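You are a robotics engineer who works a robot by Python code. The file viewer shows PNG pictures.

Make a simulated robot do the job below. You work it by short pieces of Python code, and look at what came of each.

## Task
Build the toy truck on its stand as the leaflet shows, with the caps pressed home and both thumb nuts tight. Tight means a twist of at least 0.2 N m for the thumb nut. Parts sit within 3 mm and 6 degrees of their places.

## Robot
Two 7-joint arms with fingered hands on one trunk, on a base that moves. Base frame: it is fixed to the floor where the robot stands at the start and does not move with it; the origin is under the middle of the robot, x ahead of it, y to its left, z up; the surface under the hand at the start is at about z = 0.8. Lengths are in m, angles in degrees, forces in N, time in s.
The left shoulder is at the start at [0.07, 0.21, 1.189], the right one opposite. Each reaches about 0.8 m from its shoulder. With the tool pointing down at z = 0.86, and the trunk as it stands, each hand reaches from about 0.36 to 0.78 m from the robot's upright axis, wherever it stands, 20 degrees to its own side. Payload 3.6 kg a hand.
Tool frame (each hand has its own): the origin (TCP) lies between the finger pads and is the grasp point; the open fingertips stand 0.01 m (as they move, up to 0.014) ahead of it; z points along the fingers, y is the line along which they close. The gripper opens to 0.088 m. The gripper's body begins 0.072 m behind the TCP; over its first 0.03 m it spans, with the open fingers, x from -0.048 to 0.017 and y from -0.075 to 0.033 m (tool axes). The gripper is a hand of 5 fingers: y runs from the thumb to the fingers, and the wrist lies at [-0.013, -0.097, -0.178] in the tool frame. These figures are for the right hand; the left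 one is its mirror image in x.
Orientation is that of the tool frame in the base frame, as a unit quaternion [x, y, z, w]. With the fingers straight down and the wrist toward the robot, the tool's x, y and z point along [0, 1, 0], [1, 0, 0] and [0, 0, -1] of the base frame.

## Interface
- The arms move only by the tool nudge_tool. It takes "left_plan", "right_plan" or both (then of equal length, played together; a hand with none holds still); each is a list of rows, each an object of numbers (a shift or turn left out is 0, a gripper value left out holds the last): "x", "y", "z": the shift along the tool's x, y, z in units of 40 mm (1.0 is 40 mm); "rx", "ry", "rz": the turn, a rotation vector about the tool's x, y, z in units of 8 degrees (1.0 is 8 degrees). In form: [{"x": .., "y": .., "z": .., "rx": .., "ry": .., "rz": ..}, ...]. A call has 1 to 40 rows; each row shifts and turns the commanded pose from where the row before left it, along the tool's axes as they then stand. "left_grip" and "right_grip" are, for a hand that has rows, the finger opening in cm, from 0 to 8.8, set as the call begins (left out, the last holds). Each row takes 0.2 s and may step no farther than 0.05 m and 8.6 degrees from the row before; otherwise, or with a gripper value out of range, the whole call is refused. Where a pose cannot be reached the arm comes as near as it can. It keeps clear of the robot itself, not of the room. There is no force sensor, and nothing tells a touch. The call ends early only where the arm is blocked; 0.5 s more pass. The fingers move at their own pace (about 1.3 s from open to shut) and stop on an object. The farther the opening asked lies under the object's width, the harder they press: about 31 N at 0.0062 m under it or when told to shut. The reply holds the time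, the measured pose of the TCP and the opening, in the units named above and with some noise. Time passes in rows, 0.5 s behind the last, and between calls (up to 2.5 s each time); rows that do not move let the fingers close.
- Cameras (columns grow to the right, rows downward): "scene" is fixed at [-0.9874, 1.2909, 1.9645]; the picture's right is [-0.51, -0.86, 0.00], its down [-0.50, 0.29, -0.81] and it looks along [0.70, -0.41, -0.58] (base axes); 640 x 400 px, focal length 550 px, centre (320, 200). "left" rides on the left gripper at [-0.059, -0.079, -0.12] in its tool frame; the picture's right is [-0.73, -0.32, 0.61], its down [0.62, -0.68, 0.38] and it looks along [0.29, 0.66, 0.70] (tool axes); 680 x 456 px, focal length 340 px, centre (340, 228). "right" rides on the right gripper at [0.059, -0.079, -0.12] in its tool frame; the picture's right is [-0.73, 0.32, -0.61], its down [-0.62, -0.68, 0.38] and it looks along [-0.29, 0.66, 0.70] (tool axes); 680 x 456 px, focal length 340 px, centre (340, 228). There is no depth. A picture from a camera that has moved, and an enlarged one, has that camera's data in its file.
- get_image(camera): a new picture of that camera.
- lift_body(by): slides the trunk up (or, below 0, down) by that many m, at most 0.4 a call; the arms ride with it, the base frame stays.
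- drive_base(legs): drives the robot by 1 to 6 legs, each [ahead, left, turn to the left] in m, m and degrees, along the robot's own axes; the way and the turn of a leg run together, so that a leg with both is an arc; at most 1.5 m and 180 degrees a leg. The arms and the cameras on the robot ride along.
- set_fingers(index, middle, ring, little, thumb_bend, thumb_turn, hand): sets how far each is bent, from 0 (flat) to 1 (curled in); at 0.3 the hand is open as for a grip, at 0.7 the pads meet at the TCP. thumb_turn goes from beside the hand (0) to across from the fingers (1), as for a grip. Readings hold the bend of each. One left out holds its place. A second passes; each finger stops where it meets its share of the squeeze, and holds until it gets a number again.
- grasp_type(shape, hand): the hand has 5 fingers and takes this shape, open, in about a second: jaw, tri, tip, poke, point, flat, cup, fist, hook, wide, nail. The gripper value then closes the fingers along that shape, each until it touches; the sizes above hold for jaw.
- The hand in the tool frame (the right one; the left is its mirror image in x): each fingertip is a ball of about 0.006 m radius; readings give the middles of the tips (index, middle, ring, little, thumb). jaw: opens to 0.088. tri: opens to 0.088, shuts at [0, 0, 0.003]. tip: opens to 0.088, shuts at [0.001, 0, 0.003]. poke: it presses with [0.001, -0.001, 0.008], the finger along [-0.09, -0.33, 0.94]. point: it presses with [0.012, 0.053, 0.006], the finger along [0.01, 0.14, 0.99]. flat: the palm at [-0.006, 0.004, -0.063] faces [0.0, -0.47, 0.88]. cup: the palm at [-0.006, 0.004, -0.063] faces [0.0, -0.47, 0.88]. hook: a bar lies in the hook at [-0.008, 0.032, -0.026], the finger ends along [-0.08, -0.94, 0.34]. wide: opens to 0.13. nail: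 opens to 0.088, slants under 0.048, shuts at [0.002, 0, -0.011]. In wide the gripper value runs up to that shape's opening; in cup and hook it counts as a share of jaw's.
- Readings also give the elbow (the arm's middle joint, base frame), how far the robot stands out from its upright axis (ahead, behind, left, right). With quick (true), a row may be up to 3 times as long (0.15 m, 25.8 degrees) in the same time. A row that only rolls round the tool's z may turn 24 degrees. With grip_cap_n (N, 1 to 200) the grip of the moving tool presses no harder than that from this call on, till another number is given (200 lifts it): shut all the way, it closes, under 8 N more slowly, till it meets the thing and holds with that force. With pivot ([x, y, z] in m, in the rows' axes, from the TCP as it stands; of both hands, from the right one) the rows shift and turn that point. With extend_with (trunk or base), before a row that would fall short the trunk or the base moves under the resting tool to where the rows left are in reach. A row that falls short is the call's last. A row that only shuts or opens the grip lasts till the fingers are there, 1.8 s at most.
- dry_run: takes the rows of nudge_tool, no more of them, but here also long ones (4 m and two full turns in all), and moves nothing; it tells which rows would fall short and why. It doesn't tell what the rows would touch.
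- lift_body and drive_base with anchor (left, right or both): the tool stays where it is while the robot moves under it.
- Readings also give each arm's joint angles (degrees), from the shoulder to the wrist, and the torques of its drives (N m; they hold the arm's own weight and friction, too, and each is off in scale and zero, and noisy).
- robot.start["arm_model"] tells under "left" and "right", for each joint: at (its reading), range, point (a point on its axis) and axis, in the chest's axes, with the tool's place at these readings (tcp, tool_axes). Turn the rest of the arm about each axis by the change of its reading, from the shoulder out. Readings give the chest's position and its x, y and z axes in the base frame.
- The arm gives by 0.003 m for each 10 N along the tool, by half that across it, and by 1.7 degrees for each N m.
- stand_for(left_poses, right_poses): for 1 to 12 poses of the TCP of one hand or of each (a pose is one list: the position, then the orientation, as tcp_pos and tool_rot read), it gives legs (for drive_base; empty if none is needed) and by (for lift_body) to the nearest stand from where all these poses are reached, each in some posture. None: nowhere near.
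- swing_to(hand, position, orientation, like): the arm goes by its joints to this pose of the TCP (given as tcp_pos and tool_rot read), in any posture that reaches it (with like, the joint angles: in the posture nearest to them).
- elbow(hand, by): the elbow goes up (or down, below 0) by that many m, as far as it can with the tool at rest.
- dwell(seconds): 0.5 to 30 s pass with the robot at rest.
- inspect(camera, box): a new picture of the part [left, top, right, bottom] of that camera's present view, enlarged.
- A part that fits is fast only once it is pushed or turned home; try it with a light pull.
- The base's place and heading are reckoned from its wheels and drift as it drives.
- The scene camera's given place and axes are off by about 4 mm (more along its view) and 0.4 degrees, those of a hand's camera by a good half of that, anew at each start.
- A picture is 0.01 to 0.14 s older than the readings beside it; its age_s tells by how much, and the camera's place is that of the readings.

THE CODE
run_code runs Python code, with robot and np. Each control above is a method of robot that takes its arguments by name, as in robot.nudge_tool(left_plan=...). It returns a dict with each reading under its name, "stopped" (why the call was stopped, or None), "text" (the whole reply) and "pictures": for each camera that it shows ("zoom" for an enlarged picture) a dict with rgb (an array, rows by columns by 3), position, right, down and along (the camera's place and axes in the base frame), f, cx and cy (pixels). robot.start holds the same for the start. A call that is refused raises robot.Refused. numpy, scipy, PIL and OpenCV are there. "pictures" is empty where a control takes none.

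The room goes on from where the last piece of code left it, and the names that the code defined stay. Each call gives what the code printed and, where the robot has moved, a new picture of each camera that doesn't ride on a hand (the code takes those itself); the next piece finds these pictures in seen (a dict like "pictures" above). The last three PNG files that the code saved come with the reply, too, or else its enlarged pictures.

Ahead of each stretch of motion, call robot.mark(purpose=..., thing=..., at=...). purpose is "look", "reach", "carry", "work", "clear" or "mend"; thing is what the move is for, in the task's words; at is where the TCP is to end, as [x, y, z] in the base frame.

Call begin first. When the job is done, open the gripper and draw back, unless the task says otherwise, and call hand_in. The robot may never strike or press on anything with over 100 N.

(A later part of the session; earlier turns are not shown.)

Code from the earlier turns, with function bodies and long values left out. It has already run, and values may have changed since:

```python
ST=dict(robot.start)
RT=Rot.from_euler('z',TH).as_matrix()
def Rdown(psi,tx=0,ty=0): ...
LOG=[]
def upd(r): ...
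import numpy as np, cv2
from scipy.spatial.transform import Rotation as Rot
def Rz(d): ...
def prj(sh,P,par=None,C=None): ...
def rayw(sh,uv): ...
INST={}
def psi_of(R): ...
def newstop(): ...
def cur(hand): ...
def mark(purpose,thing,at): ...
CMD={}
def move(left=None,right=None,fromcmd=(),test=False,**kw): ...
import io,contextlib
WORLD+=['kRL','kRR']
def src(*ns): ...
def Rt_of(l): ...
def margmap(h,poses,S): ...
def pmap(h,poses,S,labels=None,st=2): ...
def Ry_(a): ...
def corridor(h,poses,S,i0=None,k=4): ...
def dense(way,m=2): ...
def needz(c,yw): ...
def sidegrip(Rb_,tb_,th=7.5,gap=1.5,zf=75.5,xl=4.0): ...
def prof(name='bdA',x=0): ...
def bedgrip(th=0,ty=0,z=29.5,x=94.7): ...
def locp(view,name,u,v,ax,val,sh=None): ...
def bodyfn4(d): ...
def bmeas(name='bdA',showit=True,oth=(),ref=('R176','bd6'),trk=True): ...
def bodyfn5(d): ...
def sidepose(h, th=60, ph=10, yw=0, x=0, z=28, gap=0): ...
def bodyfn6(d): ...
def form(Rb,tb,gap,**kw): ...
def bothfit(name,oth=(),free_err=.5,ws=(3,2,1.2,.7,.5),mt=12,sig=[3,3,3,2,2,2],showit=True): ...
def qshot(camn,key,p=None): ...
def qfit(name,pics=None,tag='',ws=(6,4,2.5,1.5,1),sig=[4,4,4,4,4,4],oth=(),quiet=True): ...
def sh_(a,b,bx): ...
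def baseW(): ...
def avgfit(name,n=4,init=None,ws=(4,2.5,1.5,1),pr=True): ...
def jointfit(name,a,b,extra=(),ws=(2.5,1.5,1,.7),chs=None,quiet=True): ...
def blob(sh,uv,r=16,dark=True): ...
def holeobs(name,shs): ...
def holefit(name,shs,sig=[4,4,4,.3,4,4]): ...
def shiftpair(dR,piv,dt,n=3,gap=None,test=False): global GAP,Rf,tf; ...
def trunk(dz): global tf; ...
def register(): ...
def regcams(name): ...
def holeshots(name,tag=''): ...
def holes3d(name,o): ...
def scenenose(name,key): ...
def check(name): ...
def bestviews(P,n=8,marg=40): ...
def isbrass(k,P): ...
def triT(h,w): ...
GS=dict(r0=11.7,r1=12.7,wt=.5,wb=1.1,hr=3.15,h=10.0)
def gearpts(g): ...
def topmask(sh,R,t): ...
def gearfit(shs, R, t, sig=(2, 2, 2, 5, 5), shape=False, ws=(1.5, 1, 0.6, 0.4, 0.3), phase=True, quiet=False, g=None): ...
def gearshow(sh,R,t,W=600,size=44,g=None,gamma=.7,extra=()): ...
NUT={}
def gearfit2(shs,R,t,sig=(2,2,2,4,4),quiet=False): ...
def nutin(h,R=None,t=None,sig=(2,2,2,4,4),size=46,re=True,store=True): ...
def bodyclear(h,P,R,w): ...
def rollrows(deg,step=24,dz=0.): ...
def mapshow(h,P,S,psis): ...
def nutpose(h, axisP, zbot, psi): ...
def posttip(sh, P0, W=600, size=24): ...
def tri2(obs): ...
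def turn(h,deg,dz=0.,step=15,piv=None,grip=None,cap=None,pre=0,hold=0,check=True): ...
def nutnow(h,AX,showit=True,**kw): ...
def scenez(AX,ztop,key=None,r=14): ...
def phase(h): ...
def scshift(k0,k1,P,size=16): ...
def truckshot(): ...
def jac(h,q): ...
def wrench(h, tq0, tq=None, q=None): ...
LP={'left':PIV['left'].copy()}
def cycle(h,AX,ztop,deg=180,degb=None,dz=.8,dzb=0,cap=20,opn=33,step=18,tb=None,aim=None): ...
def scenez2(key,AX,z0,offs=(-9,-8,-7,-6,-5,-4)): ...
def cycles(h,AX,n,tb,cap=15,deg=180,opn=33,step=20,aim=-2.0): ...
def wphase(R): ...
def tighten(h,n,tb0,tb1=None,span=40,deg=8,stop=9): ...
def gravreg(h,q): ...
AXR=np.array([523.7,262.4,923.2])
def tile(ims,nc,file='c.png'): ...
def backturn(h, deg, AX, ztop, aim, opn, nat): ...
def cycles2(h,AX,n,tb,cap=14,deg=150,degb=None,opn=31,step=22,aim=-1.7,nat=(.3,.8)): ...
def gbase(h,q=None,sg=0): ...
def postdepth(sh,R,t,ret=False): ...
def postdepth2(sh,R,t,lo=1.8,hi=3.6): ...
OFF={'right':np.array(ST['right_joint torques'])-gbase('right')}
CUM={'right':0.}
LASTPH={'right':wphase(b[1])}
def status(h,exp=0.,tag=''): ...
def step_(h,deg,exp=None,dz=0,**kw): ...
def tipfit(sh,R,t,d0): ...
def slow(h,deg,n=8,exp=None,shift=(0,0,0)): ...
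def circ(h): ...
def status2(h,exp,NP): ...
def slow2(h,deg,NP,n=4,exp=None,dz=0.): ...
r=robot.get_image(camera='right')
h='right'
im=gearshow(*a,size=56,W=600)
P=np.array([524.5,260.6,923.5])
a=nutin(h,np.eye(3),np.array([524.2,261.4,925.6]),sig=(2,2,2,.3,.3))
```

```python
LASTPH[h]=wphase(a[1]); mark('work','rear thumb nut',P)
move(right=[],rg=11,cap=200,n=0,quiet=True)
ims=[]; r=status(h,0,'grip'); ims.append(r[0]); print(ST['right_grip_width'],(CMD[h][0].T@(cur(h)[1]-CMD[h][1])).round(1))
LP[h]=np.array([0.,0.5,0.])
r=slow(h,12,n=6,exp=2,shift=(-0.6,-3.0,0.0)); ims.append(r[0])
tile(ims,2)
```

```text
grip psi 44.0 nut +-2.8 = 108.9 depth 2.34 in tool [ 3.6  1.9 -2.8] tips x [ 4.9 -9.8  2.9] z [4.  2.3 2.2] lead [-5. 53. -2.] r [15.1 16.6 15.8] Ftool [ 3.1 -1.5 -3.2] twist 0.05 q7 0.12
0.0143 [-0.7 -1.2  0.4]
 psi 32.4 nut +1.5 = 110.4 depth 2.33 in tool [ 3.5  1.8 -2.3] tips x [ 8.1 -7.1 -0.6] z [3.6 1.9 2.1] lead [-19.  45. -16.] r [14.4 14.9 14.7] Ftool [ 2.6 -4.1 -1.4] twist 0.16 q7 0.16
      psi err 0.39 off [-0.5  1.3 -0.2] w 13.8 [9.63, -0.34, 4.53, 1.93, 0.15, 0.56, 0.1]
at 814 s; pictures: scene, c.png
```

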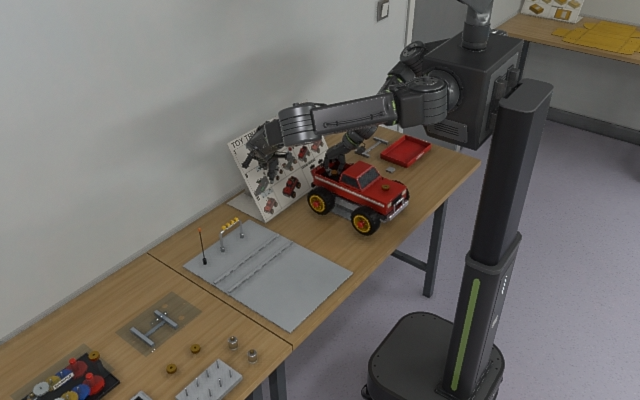

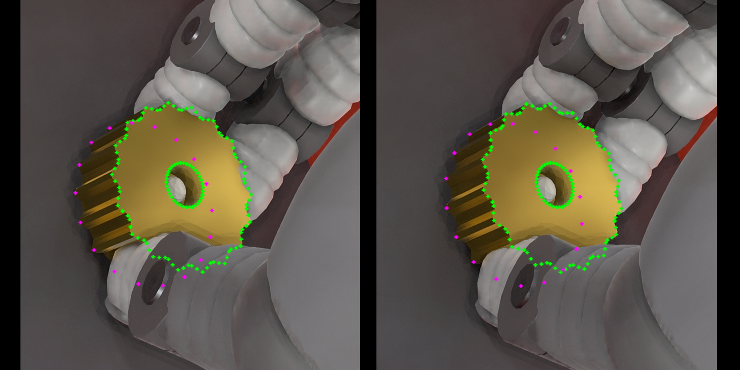

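```python
LP[h]=np.array([*NUT[h][1][:2],0.]); ims=[]
r=slow(h,6,n=5,exp=2,shift=(0,-1.8,0.0)); ims.append(r[0])
tile([gearshow(*nutin(h,re=False,store=False,sig=(2,2,2,.3,.3)),size=56,W=700)],1)
```

```text
psi 26.6 nut +1.4 = 111.7 depth 2.34 in tool [ 3.7  2.8 -1.8] tips x [ 7.6 -7.1  2.3] z [3.4 2.6 2.4] lead [-17.  53.  -6.] r [13.5 13.5 13.6] Ftool [ 2.4 -6.5 -1.7] twist 0.19 q7 0.15
      psi err 0.64 off [-1.4  2.6  0.9] w 13.5 [9.06, -0.58, 3.68, 2.59, 0.46, 0.58, 0.09]
gear n=81 med 0.006 top [524.14 262.01 924.49] axis [0.08 0.04] phase -19.5 
right nut top in tool [ 3.76  2.72 -1.85] axis in tool [-0.35  0.47] tips below top [5.2 4.3 4.4] w 0.0135
at 816 s; pictures: scene, c.png
```

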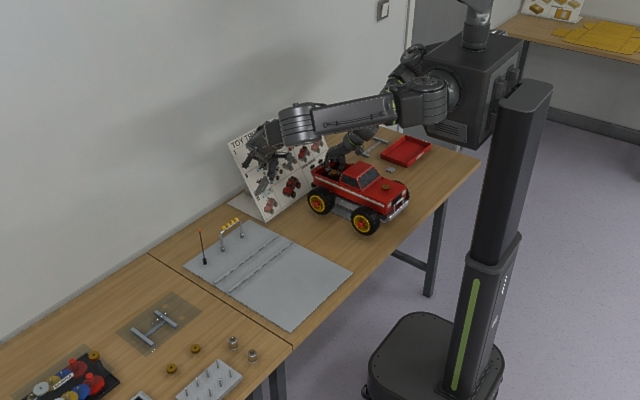

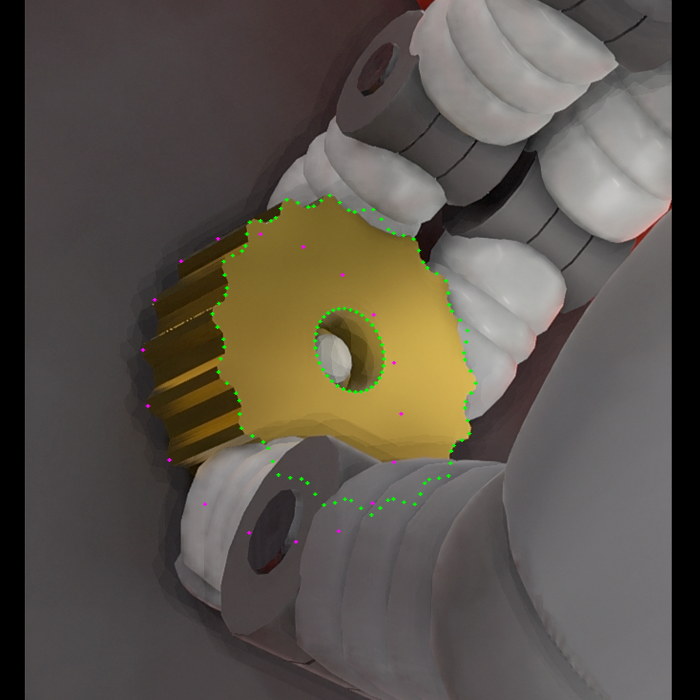

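```python
LP[h]=np.array([*NUT[h][1][:2],0.]); ims=[]
r=slow(h,5,n=5,exp=2,shift=(0,-0.8,0.3)); ims.append(r[0])
print(np.array(ST['right_fingertips'])[[0,1,4]]*1000,ST['right_bend'])
tile([gearshow(*nutin(h,re=False,store=False,sig=(2,2,2,.3,.3)),size=56,W=700)],1)
```

```text
psi 21.3 nut +1.5 = 113.2 depth 2.33 in tool [ 3.9  3.5 -1.8] tips x [ 6.9 -7.7  2.3] z [4.1 3.1 2.4] lead [-12.  54.  -7.] r [14.5 14.4 14.4] Ftool [ 3.7 -6.4  0.9] twist 0.16 q7 0.12
      psi err 0.26 off [-0.9  1.5 -0.5] w 13.4 [7.78, -2.18, 3.42, 2.87, 0.72, 0.73, 0.06]
[[  6.9  17.7   4.1]
 [ -7.7  12.    3.1]
 [  2.3 -10.8   2.4]] [0.59, 0.66, 1.0, 1.0, 0.65, 1.0]
gear n=72 med 0.030 top [522.82 261.93 925.6 ] axis [ 0.04 -0.05] phase -21.0 
right nut top in tool [ 3.97  3.47 -1.9 ] axis in tool [-0.31  0.46] tips below top [5.9 4.9 4.4] w 0.0134
at 817 s; pictures: scene, c.png
```

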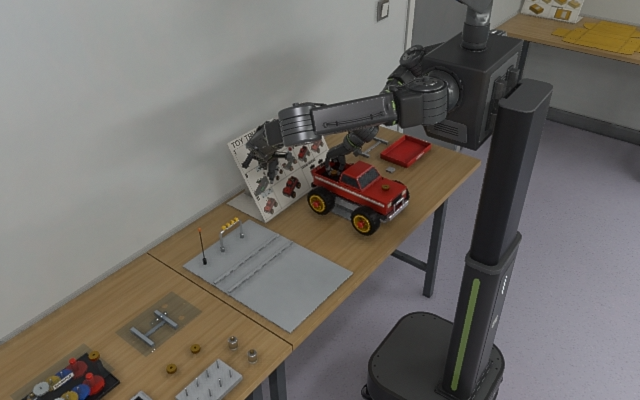

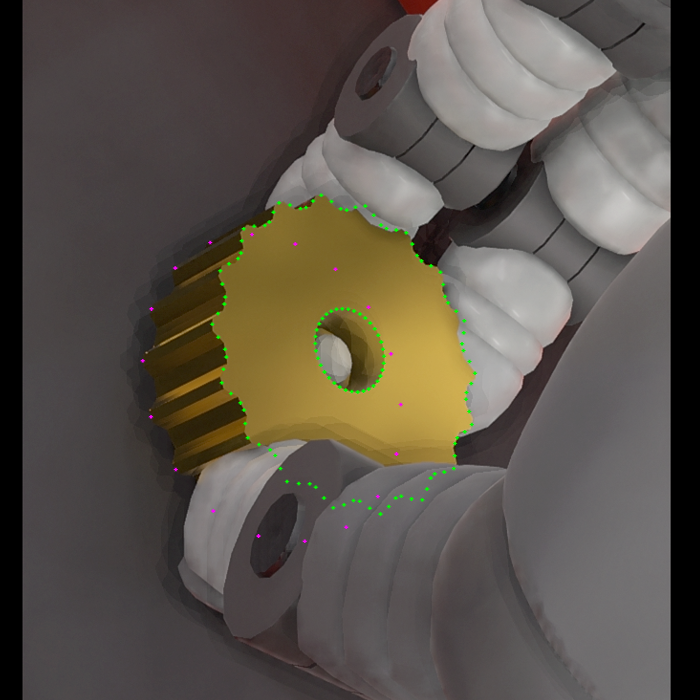

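```python
TQ=[]
for i in range(6):
    r=upd(robot.dwell(seconds=0.5)); d=np.array(ST['right_joint torques'])-gbase(h)-OFF[h]; TQ.append(d)
    print(ST['t'],d.round(2),(np.array(ST['right_fingertips'])[[0,1,4]]*1000).ravel(),ST['right_grip_width'])
newstop(); print(np.mean(TQ,0).round(3),np.std(TQ,0).round(3))
r=status(h,0,'hold'); tile([r[0]],1)
```

```text
817.9 [-3.79 -2.09 -1.35  3.13  0.94  0.75  0.15] [  6.9  17.7   4.1  -8.5  12.2   1.5   2.3 -10.8   2.4] 0.0136
818.4 [-3.25 -2.12 -1.26  3.27  0.93  0.83  0.12] [ 6.9 17.7  4.1 -7.8 11.1  2.1  2.7 -9.4  1.6] 0.0135
818.9 [-3.38 -2.25 -1.17  3.07  0.93  0.79  0.13] [ 6.9 17.7  4.1 -7.8 11.1  2.1  2.7 -9.4  1.6] 0.0135
819.5 [-3.36 -2.28 -1.22  3.32  0.95  0.8   0.14] [  6.9  17.7   4.1  -7.8  11.1   2.1   2.3 -10.5   1.8] 0.0134
820.0 [-3.54 -2.65 -1.37  2.95  0.97  0.76  0.11] [  6.9  17.7   4.1  -7.2  11.1   3.    2.3 -10.5   1.8] 0.0134
820.5 [-3.58 -2.49 -1.45  3.26  0.99  0.86  0.1 ] [  8.4  16.7   4.   -7.2  11.1   3.    2.3 -10.5   1.8] 0.0128
[-3.486 -2.31  -1.305  3.164  0.949  0.799  0.125] [0.176 0.199 0.096 0.13  0.022 0.038 0.017]
hold psi 21.1 nut +-0.1 = 113.1 depth 2.34 in tool [ 4.3  3.5 -2. ] tips x [ 8.4 -7.2  2.3] z [4.  3.  1.8] lead [-17.  57.  -8.] r [13.8 13.8 14.1] Ftool [ 4.1 -7.1 -0.2] twist 0.11 q7 0.10
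at 820 s; pictures: scene, c.png
```

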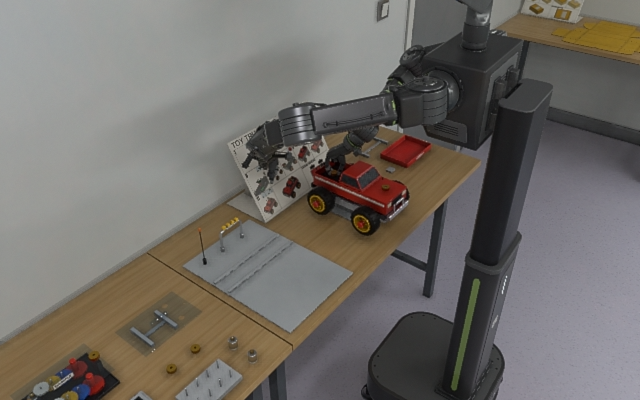

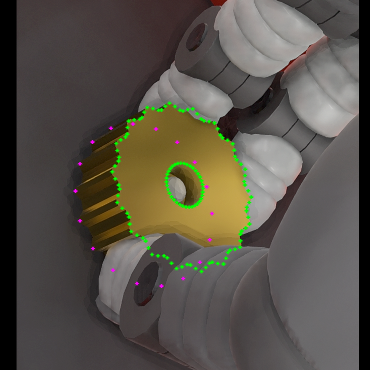

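```python
def wr_log(i,h='right',sgm=.08):
    l=LOG[i]; q=l[h+'_joint angles']; J=jac(h,q); R=Rot.from_quat(l[h+'_tool_rot']).as_matrix(); C=np.array(l['chest axes']).T; Rt=C.T@R
    Jt=np.hstack([J[:,:3]@Rt,J[:,3:]@Rt]); d=np.array(l[h+'_joint torques'])-gbase(h,q)-(OFF[h] if h in OFF else 0)
    sg=np.sqrt(np.array([.5,.5,.35,.35,.1,.08,.025])**2+(.04*d)**2)
    A=np.vstack([Jt/sg[:,None],np.diag([0,0,0,1/sgm,1/sgm,0])]); b=np.r_[d/sg,np.zeros(6)]; x=np.linalg.lstsq(A,b,rcond=None)[0]; Cv=np.linalg.inv(A.T@A)
    return x,np.sqrt(np.diag(Cv)),(Jt@x-d),psi_of(RT.T@R)
for i in list(range(249,len(LOG))):
    x,s,res,ps=wr_log(i); print(i,'psi %.0f'%ps,'w %.1f'%(LOG[i]['right_grip_width']*1000),'F',x[:3].round(1),'M',x[3:].round(3),'+-',s[[0,1,2,5]].round(2),'res',res.round(2))
```

```text
2.7 -0.1] M [-0.021 -0.025  0.066] +- [0.61 0.75 1.16 0.05] res [ 0.53  0.48 -0.17  0.17  0.03  0.04  0.  ]
256 psi 141 w 32.1 F [0.3 0.4 0.7] M [0.012 0.016 0.002] +- [0.53 0.51 0.81 0.05] res [ 0.1   0.37 -0.09  0.21  0.03 -0.01 -0.  ]
257 psi -9 w 16.5 F [ 0.6 -2.6 -2.2] M [ 0.006 -0.031  0.016] +- [0.6  0.75 1.16 0.05] res [ 0.38  0.42 -0.35  0.33 -0.03  0.02  0.  ]
258 psi 141 w 30.5 F [0.3 0.4 0.6] M [0.016 0.021 0.023] +- [0.53 0.51 0.82 0.05] res [ 0.15  0.46 -0.18  0.27  0.05 -0.01 -0.  ]
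259 psi -10 w 15.4 F [ 1.1 -2.7 -1.8] M [-0.022 -0.022  0.082] +- [0.61 0.75 1.16 0.05] res [ 0.49  0.44 -0.13  0.14  0.03  0.04  0.  ]
260 psi 141 w 30.5 F [0.3 0.4 0.5] M [0.02  0.024 0.03 ] +- [0.53 0.51 0.81 0.05] res [ 0.14  0.45 -0.25  0.22  0.07 -0.01 -0.  ]
261 psi -9 w 16.6 F [ 1.1 -0.9 -2.4] M [-0.016 -0.027  0.035] +- [0.6  0.76 1.16 0.05] res [ 0.63  0.41 -0.3   0.2   0.02  0.04  0.  ]
262 psi 141 w 31.2 F [0.2 0.5 0.7] M [0.02  0.024 0.019] +- [0.53 0.51 0.81 0.05] res [ 0.15  0.45 -0.25  0.23  0.07 -0.01 -0.  ]
263 psi -10 w 17.6 F [ 0.3 -2.6 -1. ] M [-0.017 -0.026  0.097] +- [0.6  0.75 1.16 0.05] res [ 0.47  0.48 -0.17  0.19  0.02  0.03  0.  ]
264 psi 141 w 30.8 F [-0.3  0.5  0.7] M [ 0.018  0.013 -0.026] +- [0.53 0.51 0.82 0.05] res [-0.01  0.04 -0.31 -0.16  0.06  0.   -0.  ]
265 psi -10 w 16.1 F [ 1.1 -3.2 -2.7] M [-0.022 -0.023  0.066] +- [0.61 0.76 1.16 0.05] res [ 0.55  0.42 -0.17  0.14  0.03  0.04  0.  ]
266 psi 141 w 31.3 F [0.3 0.3 0.7] M [0.01  0.015 0.004] +- [0.54 0.5  0.81 0.05] res [ 0.07  0.43  0.06  0.27  0.02 -0.01 -0.  ]
267 psi 141 w 29.3 F [-0.   0.   0.2] M [ 0.006 -0.004  0.03 ] +- [0.54 0.5  0.81 0.05] res [-0.27 -0.32 -0.02 -0.45  0.01  0.02 -0.  ]
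268 psi 96 w 16.3 F [ 1.9  0.2 -0.5] M [-0.001 -0.02   0.072] +- [0.53 0.71 1.04 0.05] res [ 0.11 -0.45 -0.18 -0.42  0.07  0.02 -0.  ]
269 psi 84 w 16.2 F [2.2 0.4 0.2] M [ 0.001 -0.014  0.053] +- [0.52 0.83 1.21 0.06] res [-0.42  0.2   0.37 -0.24 -0.02  0.03  0.  ]
270 psi 72 w 16.1 F [ 3.2  0.  -0.5] M [-0.004 -0.02   0.083] +- [0.52 0.96 1.43 0.06] res [-0.37  0.31  0.35 -0.31 -0.04  0.04  0.  ]
271 psi 60 w 16.0 F [ 3.  -0.8 -1.6] M [-0.002 -0.029  0.01 ] +- [0.49 1.13 1.61 0.06] res [-0.27  0.44  0.22 -0.33 -0.06  0.04  0.  ]
272 psi 52 w 16.0 F [ 2.7 -1.5 -1.9] M [ 0.001 -0.049  0.025] +- [0.48 1.26 1.73 0.06] res [-0.08  0.43 -0.03 -0.4  -0.12  0.06  0.01]
273 psi 44 w 16.0 F [ 2.4 -1.5 -1.2] M [-0.005 -0.031  0.118] +- [0.49 1.33 1.83 0.06] res [-0.06  0.41  0.07 -0.22 -0.02  0.04  0.  ]
274 psi 36 w 16.3 F [ 1.9 -2.8 -1.1] M [ 0.002 -0.051  0.064] +- [0.52 1.34 1.84 0.05] res [ 0.33  0.31 -0.34 -0.15 -0.08  0.06  0.01]
275 psi 28 w 16.3 F [ 2.5 -3.7 -2.5] M [-0.005 -0.012  0.143] +- [0.55 1.26 1.76 0.05] res [ 0.46 -0.3  -0.33 -0.05  0.    0.02  0.  ]
276 psi 20 w 16.4 F [ 1.7 -3.8 -1.7] M [ 0.008 -0.046  0.085] +- [0.57 1.13 1.6  0.05] res [ 0.38  0.48 -0.38  0.14 -0.07  0.05  0.01]
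277 psi 12 w 16.4 F [ 0.6 -2.8 -1.2] M [0.039 0.017 0.058] +- [0.59 1.01 1.46 0.05] res [-0.27 -0.3  -0.2   0.21 -0.09 -0.04  0.  ]
278 psi 4 w 16.6 F [ 1.4 -3.5 -1.2] M [ 0.001 -0.032  0.184] +- [0.6  0.9  1.33 0.05] res [ 0.32  0.46 -0.25  0.21 -0.03  0.03  0.  ]
279 psi -4 w 16.7 F [ 1.1 -3.6 -0.9] M [-0.004 -0.032  0.186] +- [0.6  0.81 1.21 0.05] res [ 0.4   0.5  -0.25  0.25 -0.01  0.03  0.  ]
280 psi 70 w 31.4 F [0.1 1.  1.4] M [-0.005  0.021 -0.007] +- [0.51 1.27 1.5  0.05] res [ 0.    0.05  0.11  0.26 -0.   -0.03 -0.  ]
281 psi 70 w 16.9 F [-0.3  2.1  1.6] M [-0.003  0.011 -0.012] +- [0.51 1.27 1.5  0.05] res [ 0.    0.03  0.06  0.14  0.01 -0.02 -0.  ]
282 psi 63 w 13.8 F [ 0.6 -0.1 -1. ] M [-0.006 -0.01   0.038] +- [0.48 1.4  1.63 0.05] res [ 0.3  -0.35 -0.25 -0.14  0.03  0.02 -0.  ]
283 psi 55 w 15.1 F [ 0.5 -0.5  1.3] M [-0.007  0.017  0.025] +- [0.46 1.46 1.72 0.05] res [ 0.24 -0.36 -0.14  0.1   0.   -0.02  0.  ]
284 psi 55 w 0.0 F [ -0.3 -11.2  -3.6] M [-0.011  0.004 -0.054] +- [0.46 1.49 1.74 0.05] res [ 0.08 -0.2   0.03 -0.03  0.07 -0.01 -0.  ]
285 psi 55 w 36.7 F [0.1 1.  0.9] M [ 0.001  0.013 -0.003] +- [0.46 1.46 1.72 0.05] res [-0.06 -0.01  0.04  0.13 -0.03 -0.02  0.  ]
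286 psi 55 w 29.7 F [-0.1 -2.  -2.5] M [-0.007 -0.005 -0.007] +- [0.46 1.46 1.71 0.05] res [ 0.09 -0.11 -0.02 -0.09  0.05  0.01 -0.  ]
287 psi 55 w 15.4 F [-1.7  2.9 -0.7] M [ 0.006 -0.     0.025] +- [0.46 1.46 1.72 0.05] res [ 0.06  0.   -0.1   0.03 -0.05  0.    0.  ]
288 psi 49 w 15.7 F [ 0.7  1.2 -3.9] M [ 0.011 -0.002  0.063] +- [0.45 1.45 1.73 0.05] res [-0.28  0.32  0.14  0.06 -0.04  0.    0.  ]
289 psi 43 w 15.3 F [ 1.7 -0.7 -1.2] M [-0.02  -0.007  0.126] +- [0.47 1.39 1.7  0.05] res [ 0.48 -0.4  -0.18 -0.18  0.08  0.01 -0.  ]
290 psi 37 w 15.4 F [ 1.1  0.6 -0.7] M [0.009 0.012 0.155] +- [0.48 1.32 1.64 0.05] res [ 0.39 -0.34 -0.4   0.12 -0.05 -0.01  0.  ]
291 psi 31 w 15.2 F [ 2.8  0.2 -3.9] M [-0.003 -0.034  0.194] +- [0.51 1.25 1.58 0.05] res [ 0.06  0.46  0.01 -0.08  0.01  0.04  0.  ]
292 psi 25 w 15.1 F [ 3.2  0.7 -4. ] M [-0.021 -0.05   0.226] +- [0.54 1.16 1.51 0.05] res [ 0.66  0.41 -0.23 -0.17  0.06  0.07  0.  ]
293 psi 19 w 10.0 F [ -6.7 -10.9   0.1] M [-0.006  0.025 -0.047] +- [0.58 1.1  1.48 0.06] res [ 0.04 -0.53  0.03 -0.09  0.03 -0.03 -0.  ]
294 psi 19 w 35.6 F [-0.1  1.5 -0.1] M [-0.024  0.004  0.042] +- [0.56 1.07 1.42 0.05] res [ 0.51 -0.37 -0.12 -0.19  0.07  0.01 -0.  ]
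295 psi 59 w 31.1 F [-0.3  0.6  0.4] M [ 0.011  0.008 -0.045] +- [0.48 1.45 1.67 0.05] res [-0.27  0.31  0.14  0.15 -0.08 -0.01  0.  ]
296 psi 59 w 13.0 F [ 0.   0.  -0.2] M [-0.004  0.     0.022] +- [0.48 1.45 1.67 0.05] res [ 0.09 -0.12 -0.04 -0.02  0.02 -0.   -0.  ]
297 psi 59 w 20.2 F [-0.   0.2  0.2] M [-0.002  0.002 -0.003] +- [0.48 1.45 1.67 0.05] res [ 0.04 -0.06 -0.02  0.01  0.   -0.   -0.  ]
298 psi 59 w 16.5 F [0. 0. 0.] M [0. 0. 0.] +- [0.48 1.45 1.67 0.05] res [0. 0. 0. 0. 0. 0. 0.]
299 psi 59 w 14.4 F [ 1.  -1.2 23.1] M [-0.002  0.047 -0.025] +- [0.49 1.54 1.87 0.05] res [-0.69  0.21  0.78  0.46 -0.08 -0.08  0.  ]
300 psi 58 w 14.5 F [ 3.3 -2.2 36.4] M [-0.018  0.034  0.016] +- [0.5  1.61 2.14 0.05] res [-0.37 -0.15  0.88  0.24  0.07 -0.07 -0.01]
301 psi 51 w 11.5 F [ 0.5 -1.4 39.9] M [-0.     0.066  0.125] +- [0.49 1.57 2.17 0.05] res [-1.06 -0.18  1.    0.53 -0.12 -0.13  0.  ]
302 psi 43 w 13.9 F [-0.9 -1.3 36.3] M [-0.015  0.062  0.242] +- [0.51 1.52 2.08 0.05] res [-0.26 -0.75  0.45  0.25  0.01 -0.11 -0.  ]
303 psi 42 w 11.7 F [-0.1  0.1  0. ] M [ 0.017  0.023 -0.037] +- [0.47 1.35 1.61 0.05] res [-0.2   0.01 -0.03  0.25 -0.09 -0.03  0.  ]
304 psi 45 w 28.9 F [0.2 1.3 2. ] M [ 0.016  0.003 -0.066] +- [0.46 1.4  1.67 0.05] res [-0.1   0.16 -0.07  0.13 -0.07 -0.    0.  ]
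305 psi 45 w 14.3 F [ 3.  -1.5 -3.2] M [ 0.004 -0.023  0.045] +- [0.46 1.42 1.69 0.05] res [ 0.07  0.22 -0.06 -0.12  0.01  0.03  0.  ]
306 psi 33 w 13.8 F [ 2.6 -3.8 -1.2] M [-0.025 -0.012  0.144] +- [0.5  1.28 1.6  0.05] res [ 0.54 -0.27 -0.13 -0.23  0.09  0.02 -0.  ]
307 psi 27 w 13.5 F [ 2.5 -6.3 -1.6] M [-0.014  0.004  0.152] +- [0.53 1.2  1.55 0.05] res [ 0.03 -0.14  0.12 -0.11  0.05 -0.   -0.  ]
308 psi 22 w 13.4 F [ 3.5 -6.7  0.4] M [ 0.005 -0.038  0.141] +- [0.55 1.15 1.51 0.05] res [ 0.11  0.64 -0.09  0.08 -0.02  0.05  0.  ]
309 psi 22 w 13.6 F [ 3.8 -6.8 -0.2] M [-0.016 -0.011  0.137] +- [0.56 1.16 1.52 0.05] res [ 0.28  0.02 -0.01 -0.12  0.05  0.02 -0.  ]
310 psi 22 w 13.5 F [ 3.8 -7.1 -1.1] M [-0.006  0.004  0.082] +- [0.56 1.16 1.52 0.05] res [-0.04 -0.08  0.08 -0.05  0.02 -0.   -0.  ]
311 psi 22 w 13.5 F [ 3.9 -6.7 -0.6] M [-0.002 -0.008  0.104] +- [0.56 1.16 1.51 0.05] res [ 0.08  0.09 -0.03 -0.01  0.01  0.01  0.  ]
312 psi 22 w 13.4 F [ 3.9 -7.3 -1.2] M [-0.008 -0.007  0.115] +- [0.56 1.16 1.52 0.05] res [ 0.05  0.07  0.05 -0.06  0.02  0.01 -0.  ]
313 psi 22 w 13.4 F [ 3.9 -6.5  0.1] M [ 0.001 -0.028  0.098] +- [0.56 1.15 1.51 0.05] res [ 0.02  0.51 -0.    0.04 -0.01  0.04  0.  ]
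314 psi 22 w 12.8 F [ 4.1 -7.1 -0.3] M [-0.002 -0.009  0.066] +- [0.56 1.16 1.52 0.05] res [-0.05  0.18  0.07 -0.01  0.01  0.01 -0.  ]
at 820 s; pictures: none, as the robot has not moved
```

```python
Rt,tt=cur(h); nw=Rt@NUT[h][1]+tt; print(nw)
P=np.array([nw[0],nw[1],938.5]); mark('reach','rear thumb nut',P)
t0=CMD[h][1]
move(right=[(np.array([nw[0],nw[1],931.]),Rdown(30)),(P,Rdown(58))],rg=25,pre=2,n=6,fromcmd=['right'])
move(right=[],rg=14,n=0,quiet=True)
a=nutin(h,np.eye(3),np.array([nw[0],nw[1],925.6]),sig=(2,2,2,.3,.3)); print(wphase(a[1]),LASTPH)
print(np.array(ST['right_fingertips'])[[0,1,4]]*1000, ST['right_joint torques']-gbase(h)-OFF[h])
tile([gearshow(*a,size=60,W=700)],1)
```

```text
[523.0709 262.3701 925.9955]
right rows 8 at [522.2 262.9 938.2] off [-0.9  0.5 -0.3] deg [ 0.05 -0.33  0.17] w 25.4 q [80.7, 18.2, -131.2, 87.9, 29.4, -16.6, 65.8]
stop 304 t 823.5 chest z 1.3889
gear n=61 med 0.013 top [523.19 262.55 925.76] axis [-0.04  0.02] phase -0.3 
right nut top in tool [-1.1   0.1  12.35] axis in tool [-0.19  0.2 ] tips below top [ -9.3  -9.3 -10.4] w 0.0136
19.688858346473907 {'right': np.float64(19.16261275280066)}
[[  7.9  13.    3.1]
 [ -7.7  12.1   3.1]
 [ -0.6 -12.5   1.9]] [-0.0399  0.0396  0.1669  0.0627 -0.0476 -0.0026 -0.    ]
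at 825 s; pictures: scene, c.png
```

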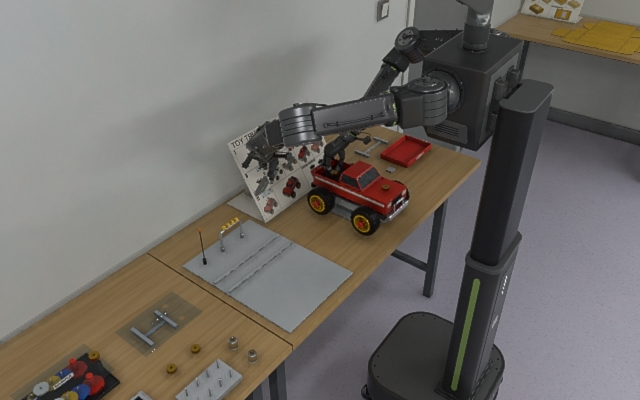

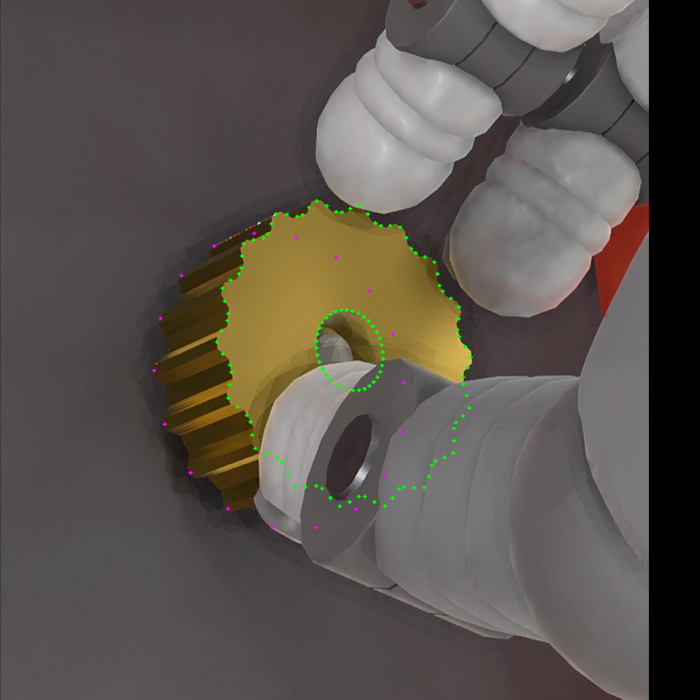

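```python
def tipview(h,a,size=64,W=800,tp=None):
    Rt,tt=cur(h); tp=np.array(ST[h+'_fingertips'])[[0,1,4]]*1000 if tp is None else np.array(tp); ex=[]
    o,_=rayw(a[0],prj(a[0],a[2][None])[0])
    for p in tp:
        c=Rt@p+tt; d=c-o; d/=np.linalg.norm(d); e1=np.cross(d,[0,0,1.]); e1/=np.linalg.norm(e1); e2=np.cross(d,e1)
        ex.append([c]+[c+6*(np.cos(x)*e1+np.sin(x)*e2) for x in np.radians(np.arange(0,360,15))])
    return gearshow(*a,size=size,W=W,extra=ex)
tile([tipview(h,a)],1)
```

```text
at 825 s; pictures: c.png
```

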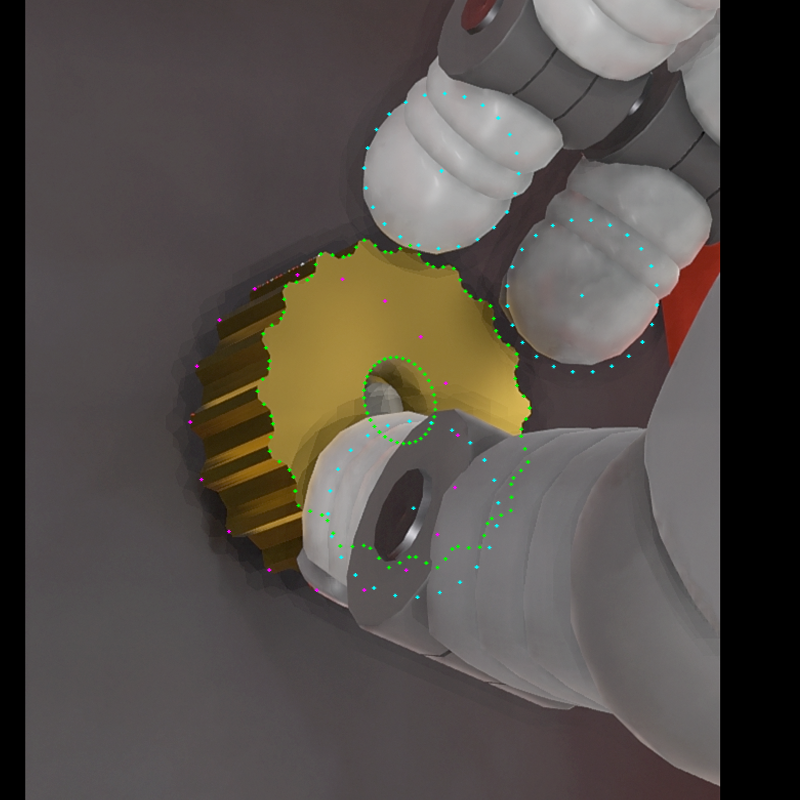

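```python
Rt,tt=cur(h); dl=NUT[h][1]-np.array([0.1,0.9,9.4]); P=CMD[h][1]+Rt@dl+np.array([0.6,0.4,0]); print(dl,P)
mark('work','rear thumb nut',P)
move(right=[(P,Rdown(58))],n=2,fromcmd=['right'])
a=nutin(h,sig=(2,2,2,.3,.3)); print(wphase(a[1]))
print(np.array(ST['right_fingertips'])[[0,1,4]]*1000, wr_log(len(LOG)-1)[0].round(2))
tile([tipview(h,a)],1)
```

```text
[-1.2036 -0.8013  2.9541] [524.2858 261.4566 935.548 ]
right rows 2 at [523.8 262.9 936. ] off [-0.5  1.4  0.5] deg [ 0.06 -0.31  0.21] w 14.3 q [80.4, 18.0, -131.3, 87.2, 29.5, -16.2, 65.7]
stop 306 t 825.4 chest z 1.389
gear n=59 med 0.004 top [523.46 262.67 925.97] axis [0.03 0.  ] phase -0.1 
right nut top in tool [ 0.22 -0.38 10.04] axis in tool [-0.25  0.23] tips below top [-6.8 -7.  -6.5] w 0.0143
19.895657800407164
[[  8.1  13.3   3.3]
 [ -6.7  11.9   3.1]
 [ -0.4 -13.4   3.5]] [-0.54  1.68  3.72 -0.    0.   -0.04]
at 825 s; pictures: scene, c.png
```

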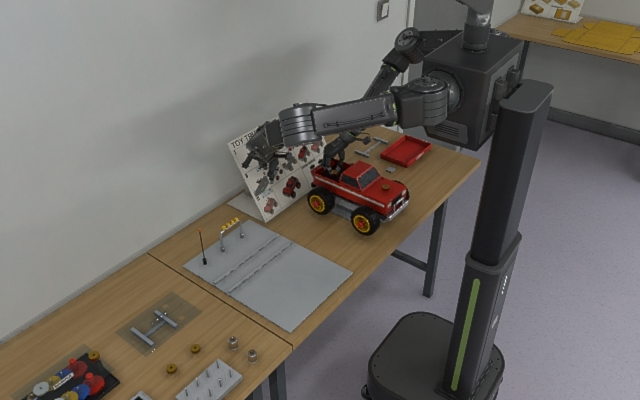

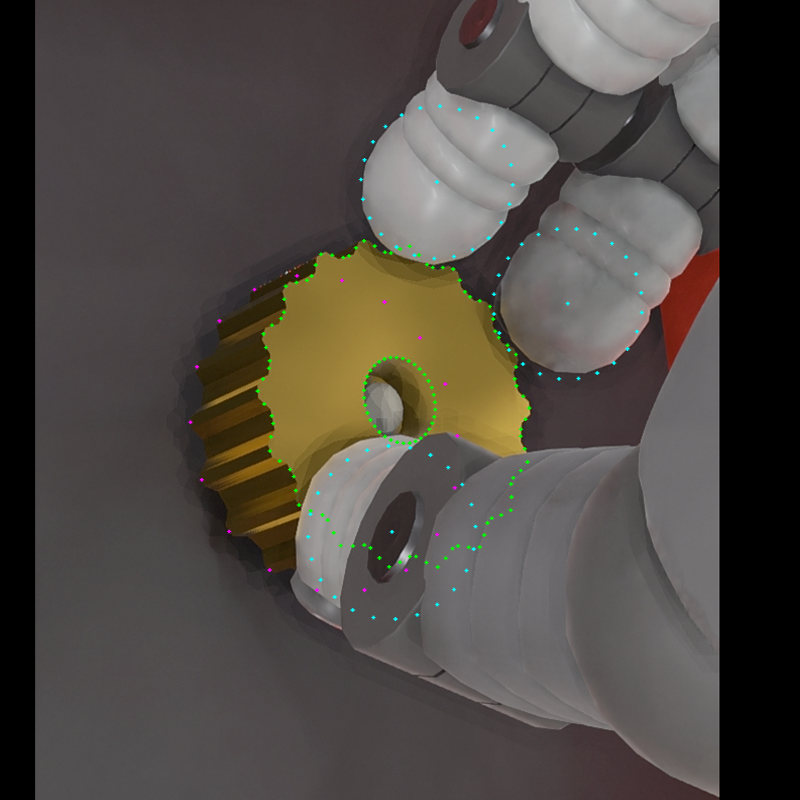

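```python
def rowsmm(h,lst,piv=None,**kw):
    R,t=CMD[h]; piv=np.zeros(3) if piv is None else np.array(piv,float)
    a={h+'_plan':[{'x':float(x/40),'y':float(y/40),'z':float(z/40),'rz':float(rz/8)} for x,y,z,rz in lst],'pivot':[float(v)/1000 for v in piv]}; a.update(kw)
    upd(robot.nudge_tool(**a)); newstop()
    for x,y,z,rz in lst:
        R1=R@Rz(rz); t=t+R@piv+R@np.array([x,y,z])-R1@piv; R=R1
    CMD[h]=(R,t)
def stat2(h,exp=0,tag=''):
    r=status(h,exp,tag); x=wr_log(len(LOG)-1,h)[0]; N_=NUT[h][1]
    print('    F',x[:3].round(1),'M',x[3:].round(3),'twist on nut %.3f'%(x[5]-(N_[0]*x[1]-N_[1]*x[0])/1000),'off',(CMD[h][0].T@(cur(h)[1]-CMD[h][1])).round(1),'tips y',(np.array(ST[h+'_fingertips'])[[0,1,4],1]*1000).round(1))
    with contextlib.redirect_stdout(io.StringIO()): a=nutin(h,re=False,store=False,sig=(2,2,2,.3,.3))
    return tipview(h,a,W=620)
LASTPH[h]=19.8; CUM[h]=112.4
rowsmm(h,[(0,-1.3,0.2,0),(0,0,0.6,0),(0,0,1.5,0),(0,0,3.5,0),(0,0,4,0),(0,0,3.5,0),(0,0,1.8,0)])
tile([stat2(h,0,'press')],1)
```

```text
press psi 58.3 nut +-0.1 = 112.3 depth 2.35 in tool [ 0.4 -1.   8.3] tips x [ 8.1 -6.9  0. ] z [3.3 1.1 1.9] lead [-28.  31.  -2.] r [16.2 14.4 12.6] Ftool [ 2.3 -5.  30.8] twist 0.05 q7 -0.16
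    F [ 2.4 -3.9 31.5] M [0.004 0.007 0.049] twist on nut 0.048 off [  0.9   1.4 -13. ] tips y [ 13.3  11.4 -13.6]
at 827 s; pictures: scene, c.png
```

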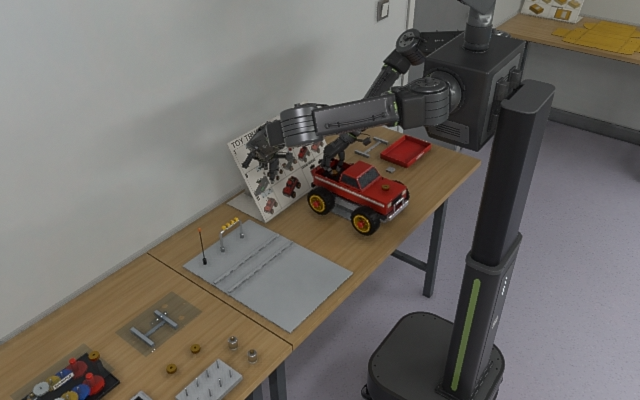

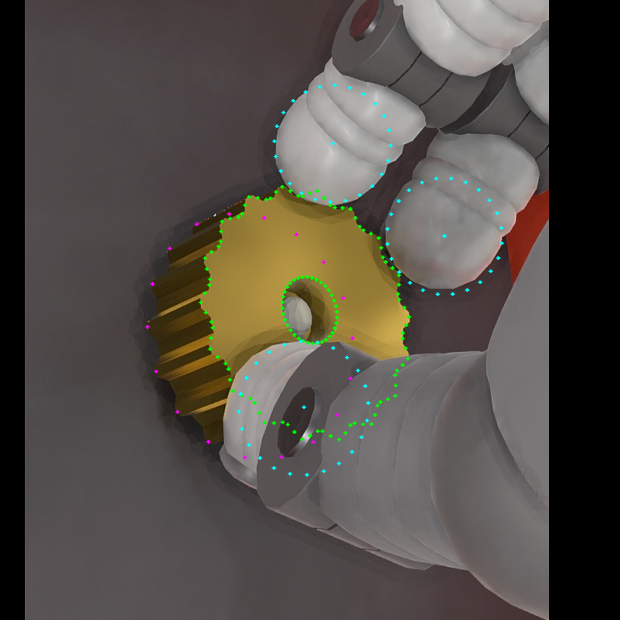

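```python
rowsmm(h,[(0,0,3.5,2),(0,0,2.5,3.5),(0,0,0.7,4),(0,0,0,4),(0,0,0,3),(0,0,0,1.5)],piv=(0.4,-0.8,0))
tile([stat2(h,4,'twist')],1)
```

```text
twist psi 41.0 nut +2.6 = 114.9 depth 2.36 in tool [-2.1 -2.4  8.8] tips x [ 8.1 -6.7 -3.7] z [3.3 1.8 1.6] lead [-33.  19.  -8.] r [18.8 14.3 11.7] Ftool [-2.3 -4.4 47.5] twist 0.35 q7 -0.15
    F [-1.9 -3.5 47.7] M [-0.015  0.062  0.333] twist on nut 0.330 off [  4.4   4.1 -20.9] tips y [ 13.3  11.1 -14. ]
at 829 s; pictures: scene, c.png
```

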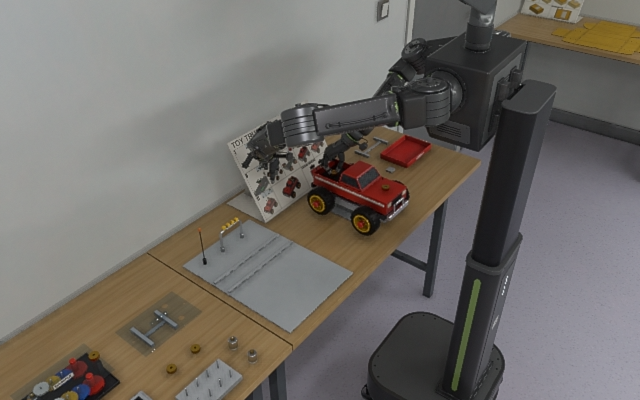

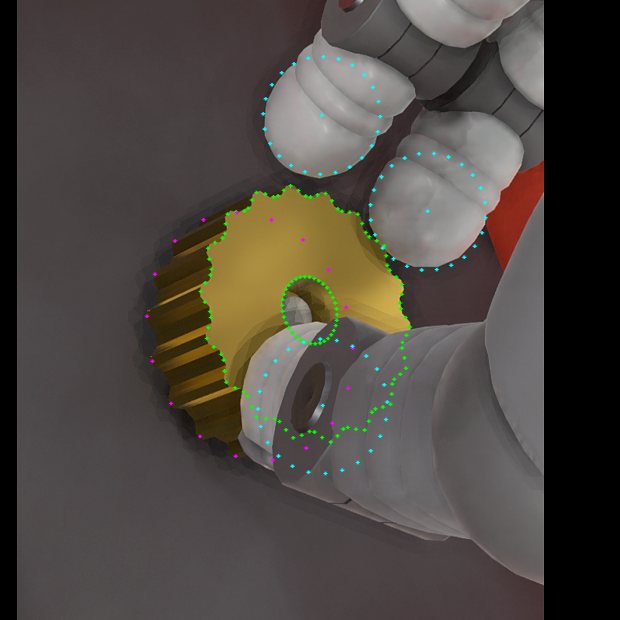

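```python
rowsmm(h,[(0,-.3,0,2),(0,-.3,0,3),(0,-.3,0,3),(0,-.1,0,2)],piv=(*NUT[h][1][:2],0))
tile([stat2(h,6,'twist')],1)
```

```text
twist psi 30.9 nut +12.7 = 127.6 depth 2.38 in tool [-1.9 -0.9  9.1] tips x [ 8.1 -7.1  0.4] z [3.3 2.1 1.9] lead [-35.  22.  10.] r [17.4 14.  13. ] Ftool [-1.8 -1.5 48.5] twist 0.36 q7 -0.11
    F [-1.3 -0.6 49.1] M [-0.006  0.059  0.339] twist on nut 0.339 off [  4.2   2.1 -20.8] tips y [ 13.3  12.  -13.7]
at 831 s; pictures: scene, c.png
```

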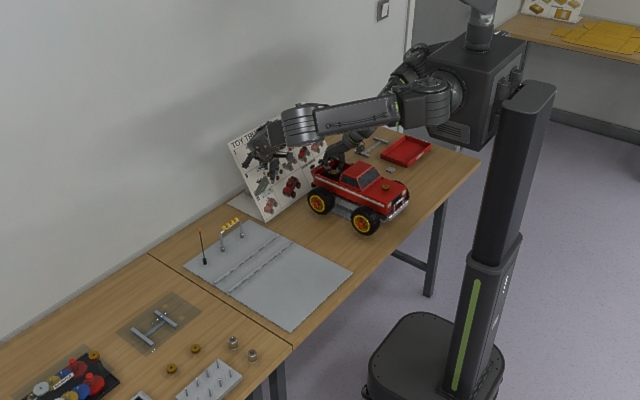

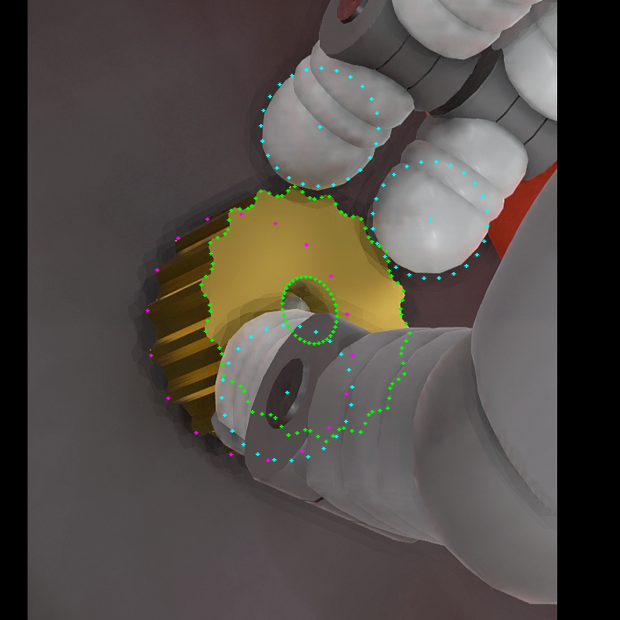

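```python
rowsmm(h,[(0,0,0,1.5),(0,0,0,2.5),(0,0,0,2.5),(0,0,0,1.5)],piv=(*NUT[h][1][:2],0))
tile([stat2(h,4,'twist')],1)
```

```text
twist psi 22.7 nut +6.6 = 134.3 depth 2.41 in tool [-2.2 -0.7  9.4] tips x [ 8.1 -7.1  0.4] z [3.3 3.5 1.9] lead [-36.  20.  11.] r [17.4 14.5 13.3] Ftool [-0.3 -0.6 49.2] twist 0.37 q7 -0.09
    F [-0.3 -0.2 49.3] M [-0.002  0.013  0.359] twist on nut 0.358 off [  4.5   1.2 -21.8] tips y [ 13.3  13.  -13.7]
at 832 s; pictures: scene, c.png
```

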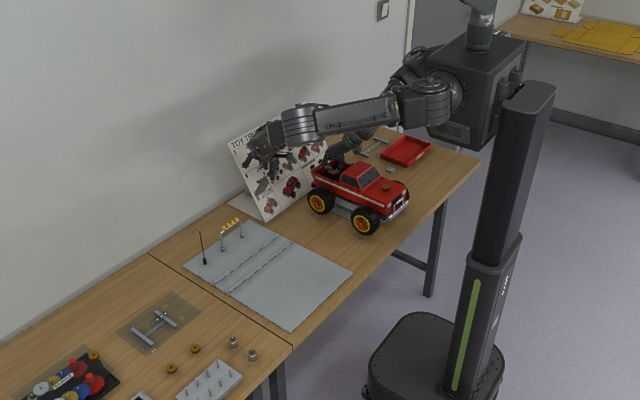

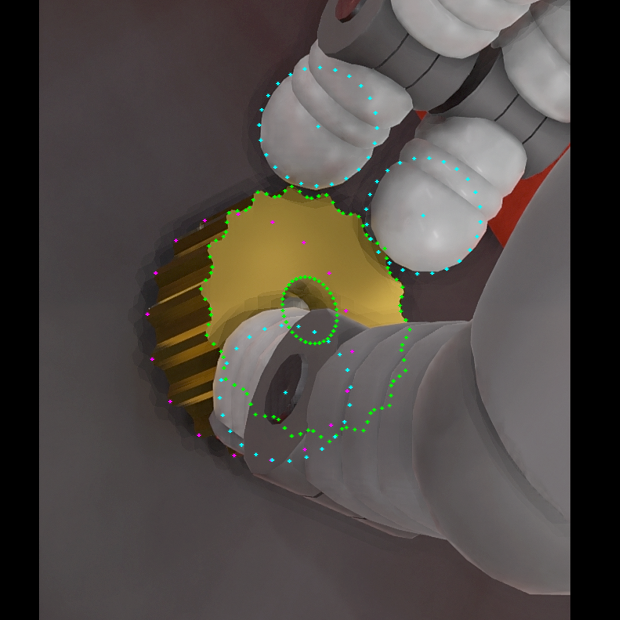

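```python
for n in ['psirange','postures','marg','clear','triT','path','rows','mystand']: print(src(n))
print(WORLD); print(CMD['right'][1],psi_of(CMD['right'][0]),ST['right_joint angles']); print(INST['nF'])
```

```text
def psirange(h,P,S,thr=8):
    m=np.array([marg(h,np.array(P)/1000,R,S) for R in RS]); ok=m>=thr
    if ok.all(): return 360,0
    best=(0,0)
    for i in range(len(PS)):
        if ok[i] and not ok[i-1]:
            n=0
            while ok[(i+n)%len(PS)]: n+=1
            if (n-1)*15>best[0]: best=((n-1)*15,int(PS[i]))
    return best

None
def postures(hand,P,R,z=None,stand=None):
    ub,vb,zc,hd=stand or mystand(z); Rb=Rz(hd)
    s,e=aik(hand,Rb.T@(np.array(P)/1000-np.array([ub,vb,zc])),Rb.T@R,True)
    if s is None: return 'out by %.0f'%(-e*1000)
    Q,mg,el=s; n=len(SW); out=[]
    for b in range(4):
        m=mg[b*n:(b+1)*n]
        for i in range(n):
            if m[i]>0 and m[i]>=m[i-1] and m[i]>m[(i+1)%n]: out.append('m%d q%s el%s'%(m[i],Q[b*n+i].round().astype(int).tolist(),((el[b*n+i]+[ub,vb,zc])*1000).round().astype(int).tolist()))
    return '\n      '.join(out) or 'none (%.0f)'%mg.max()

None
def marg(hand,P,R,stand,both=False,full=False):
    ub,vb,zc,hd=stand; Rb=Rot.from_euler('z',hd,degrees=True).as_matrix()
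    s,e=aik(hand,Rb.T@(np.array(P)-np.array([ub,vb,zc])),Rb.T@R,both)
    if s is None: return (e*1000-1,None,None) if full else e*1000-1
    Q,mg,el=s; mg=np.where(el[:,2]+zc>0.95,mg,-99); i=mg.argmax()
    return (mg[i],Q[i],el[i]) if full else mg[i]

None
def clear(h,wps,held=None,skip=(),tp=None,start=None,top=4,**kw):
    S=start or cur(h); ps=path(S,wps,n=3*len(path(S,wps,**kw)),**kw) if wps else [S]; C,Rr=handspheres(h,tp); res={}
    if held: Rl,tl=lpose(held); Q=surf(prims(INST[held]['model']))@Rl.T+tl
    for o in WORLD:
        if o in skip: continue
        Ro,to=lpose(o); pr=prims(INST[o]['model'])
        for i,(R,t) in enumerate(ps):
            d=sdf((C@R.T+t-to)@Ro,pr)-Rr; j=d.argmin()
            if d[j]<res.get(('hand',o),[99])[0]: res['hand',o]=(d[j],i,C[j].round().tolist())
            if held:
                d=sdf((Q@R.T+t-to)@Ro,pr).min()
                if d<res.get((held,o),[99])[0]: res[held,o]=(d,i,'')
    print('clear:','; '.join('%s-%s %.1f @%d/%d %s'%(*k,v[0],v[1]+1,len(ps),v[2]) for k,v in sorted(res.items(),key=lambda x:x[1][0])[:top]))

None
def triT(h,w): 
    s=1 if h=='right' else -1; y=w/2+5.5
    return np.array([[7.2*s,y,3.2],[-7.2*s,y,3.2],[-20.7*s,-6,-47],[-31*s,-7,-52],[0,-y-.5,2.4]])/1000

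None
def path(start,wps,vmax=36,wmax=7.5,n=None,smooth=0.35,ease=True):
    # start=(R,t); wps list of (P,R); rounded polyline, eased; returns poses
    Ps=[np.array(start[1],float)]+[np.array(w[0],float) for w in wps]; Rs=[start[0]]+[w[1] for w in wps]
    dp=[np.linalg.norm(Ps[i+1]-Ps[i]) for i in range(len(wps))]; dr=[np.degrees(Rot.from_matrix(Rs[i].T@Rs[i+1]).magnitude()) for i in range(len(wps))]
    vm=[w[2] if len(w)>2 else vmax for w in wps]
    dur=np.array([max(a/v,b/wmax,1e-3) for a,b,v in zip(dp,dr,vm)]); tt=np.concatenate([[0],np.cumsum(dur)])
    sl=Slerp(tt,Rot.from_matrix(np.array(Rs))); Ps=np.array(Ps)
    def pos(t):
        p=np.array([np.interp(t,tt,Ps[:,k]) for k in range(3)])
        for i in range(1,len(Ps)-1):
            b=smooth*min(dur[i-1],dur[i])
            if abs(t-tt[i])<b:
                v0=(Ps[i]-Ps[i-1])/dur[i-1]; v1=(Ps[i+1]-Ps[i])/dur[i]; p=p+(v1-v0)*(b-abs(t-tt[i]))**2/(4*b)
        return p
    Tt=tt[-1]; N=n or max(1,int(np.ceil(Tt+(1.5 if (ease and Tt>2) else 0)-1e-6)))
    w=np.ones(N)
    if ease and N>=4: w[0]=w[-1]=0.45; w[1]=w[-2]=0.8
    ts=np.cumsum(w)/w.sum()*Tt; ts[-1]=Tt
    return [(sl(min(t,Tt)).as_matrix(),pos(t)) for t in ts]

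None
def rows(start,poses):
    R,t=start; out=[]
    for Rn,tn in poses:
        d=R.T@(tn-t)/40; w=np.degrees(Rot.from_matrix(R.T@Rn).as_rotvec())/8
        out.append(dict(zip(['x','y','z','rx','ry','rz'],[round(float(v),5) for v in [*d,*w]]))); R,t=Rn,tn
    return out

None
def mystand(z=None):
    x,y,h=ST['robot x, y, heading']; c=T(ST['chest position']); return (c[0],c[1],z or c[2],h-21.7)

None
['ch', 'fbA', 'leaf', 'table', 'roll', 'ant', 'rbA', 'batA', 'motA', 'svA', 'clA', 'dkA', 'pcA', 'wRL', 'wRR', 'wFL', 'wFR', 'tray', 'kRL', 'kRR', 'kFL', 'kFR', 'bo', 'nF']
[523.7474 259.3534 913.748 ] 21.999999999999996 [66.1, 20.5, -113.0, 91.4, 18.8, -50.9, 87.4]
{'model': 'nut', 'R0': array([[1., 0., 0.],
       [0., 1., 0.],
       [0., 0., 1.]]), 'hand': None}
at 832 s; pictures: none, as the robot has not moved
```

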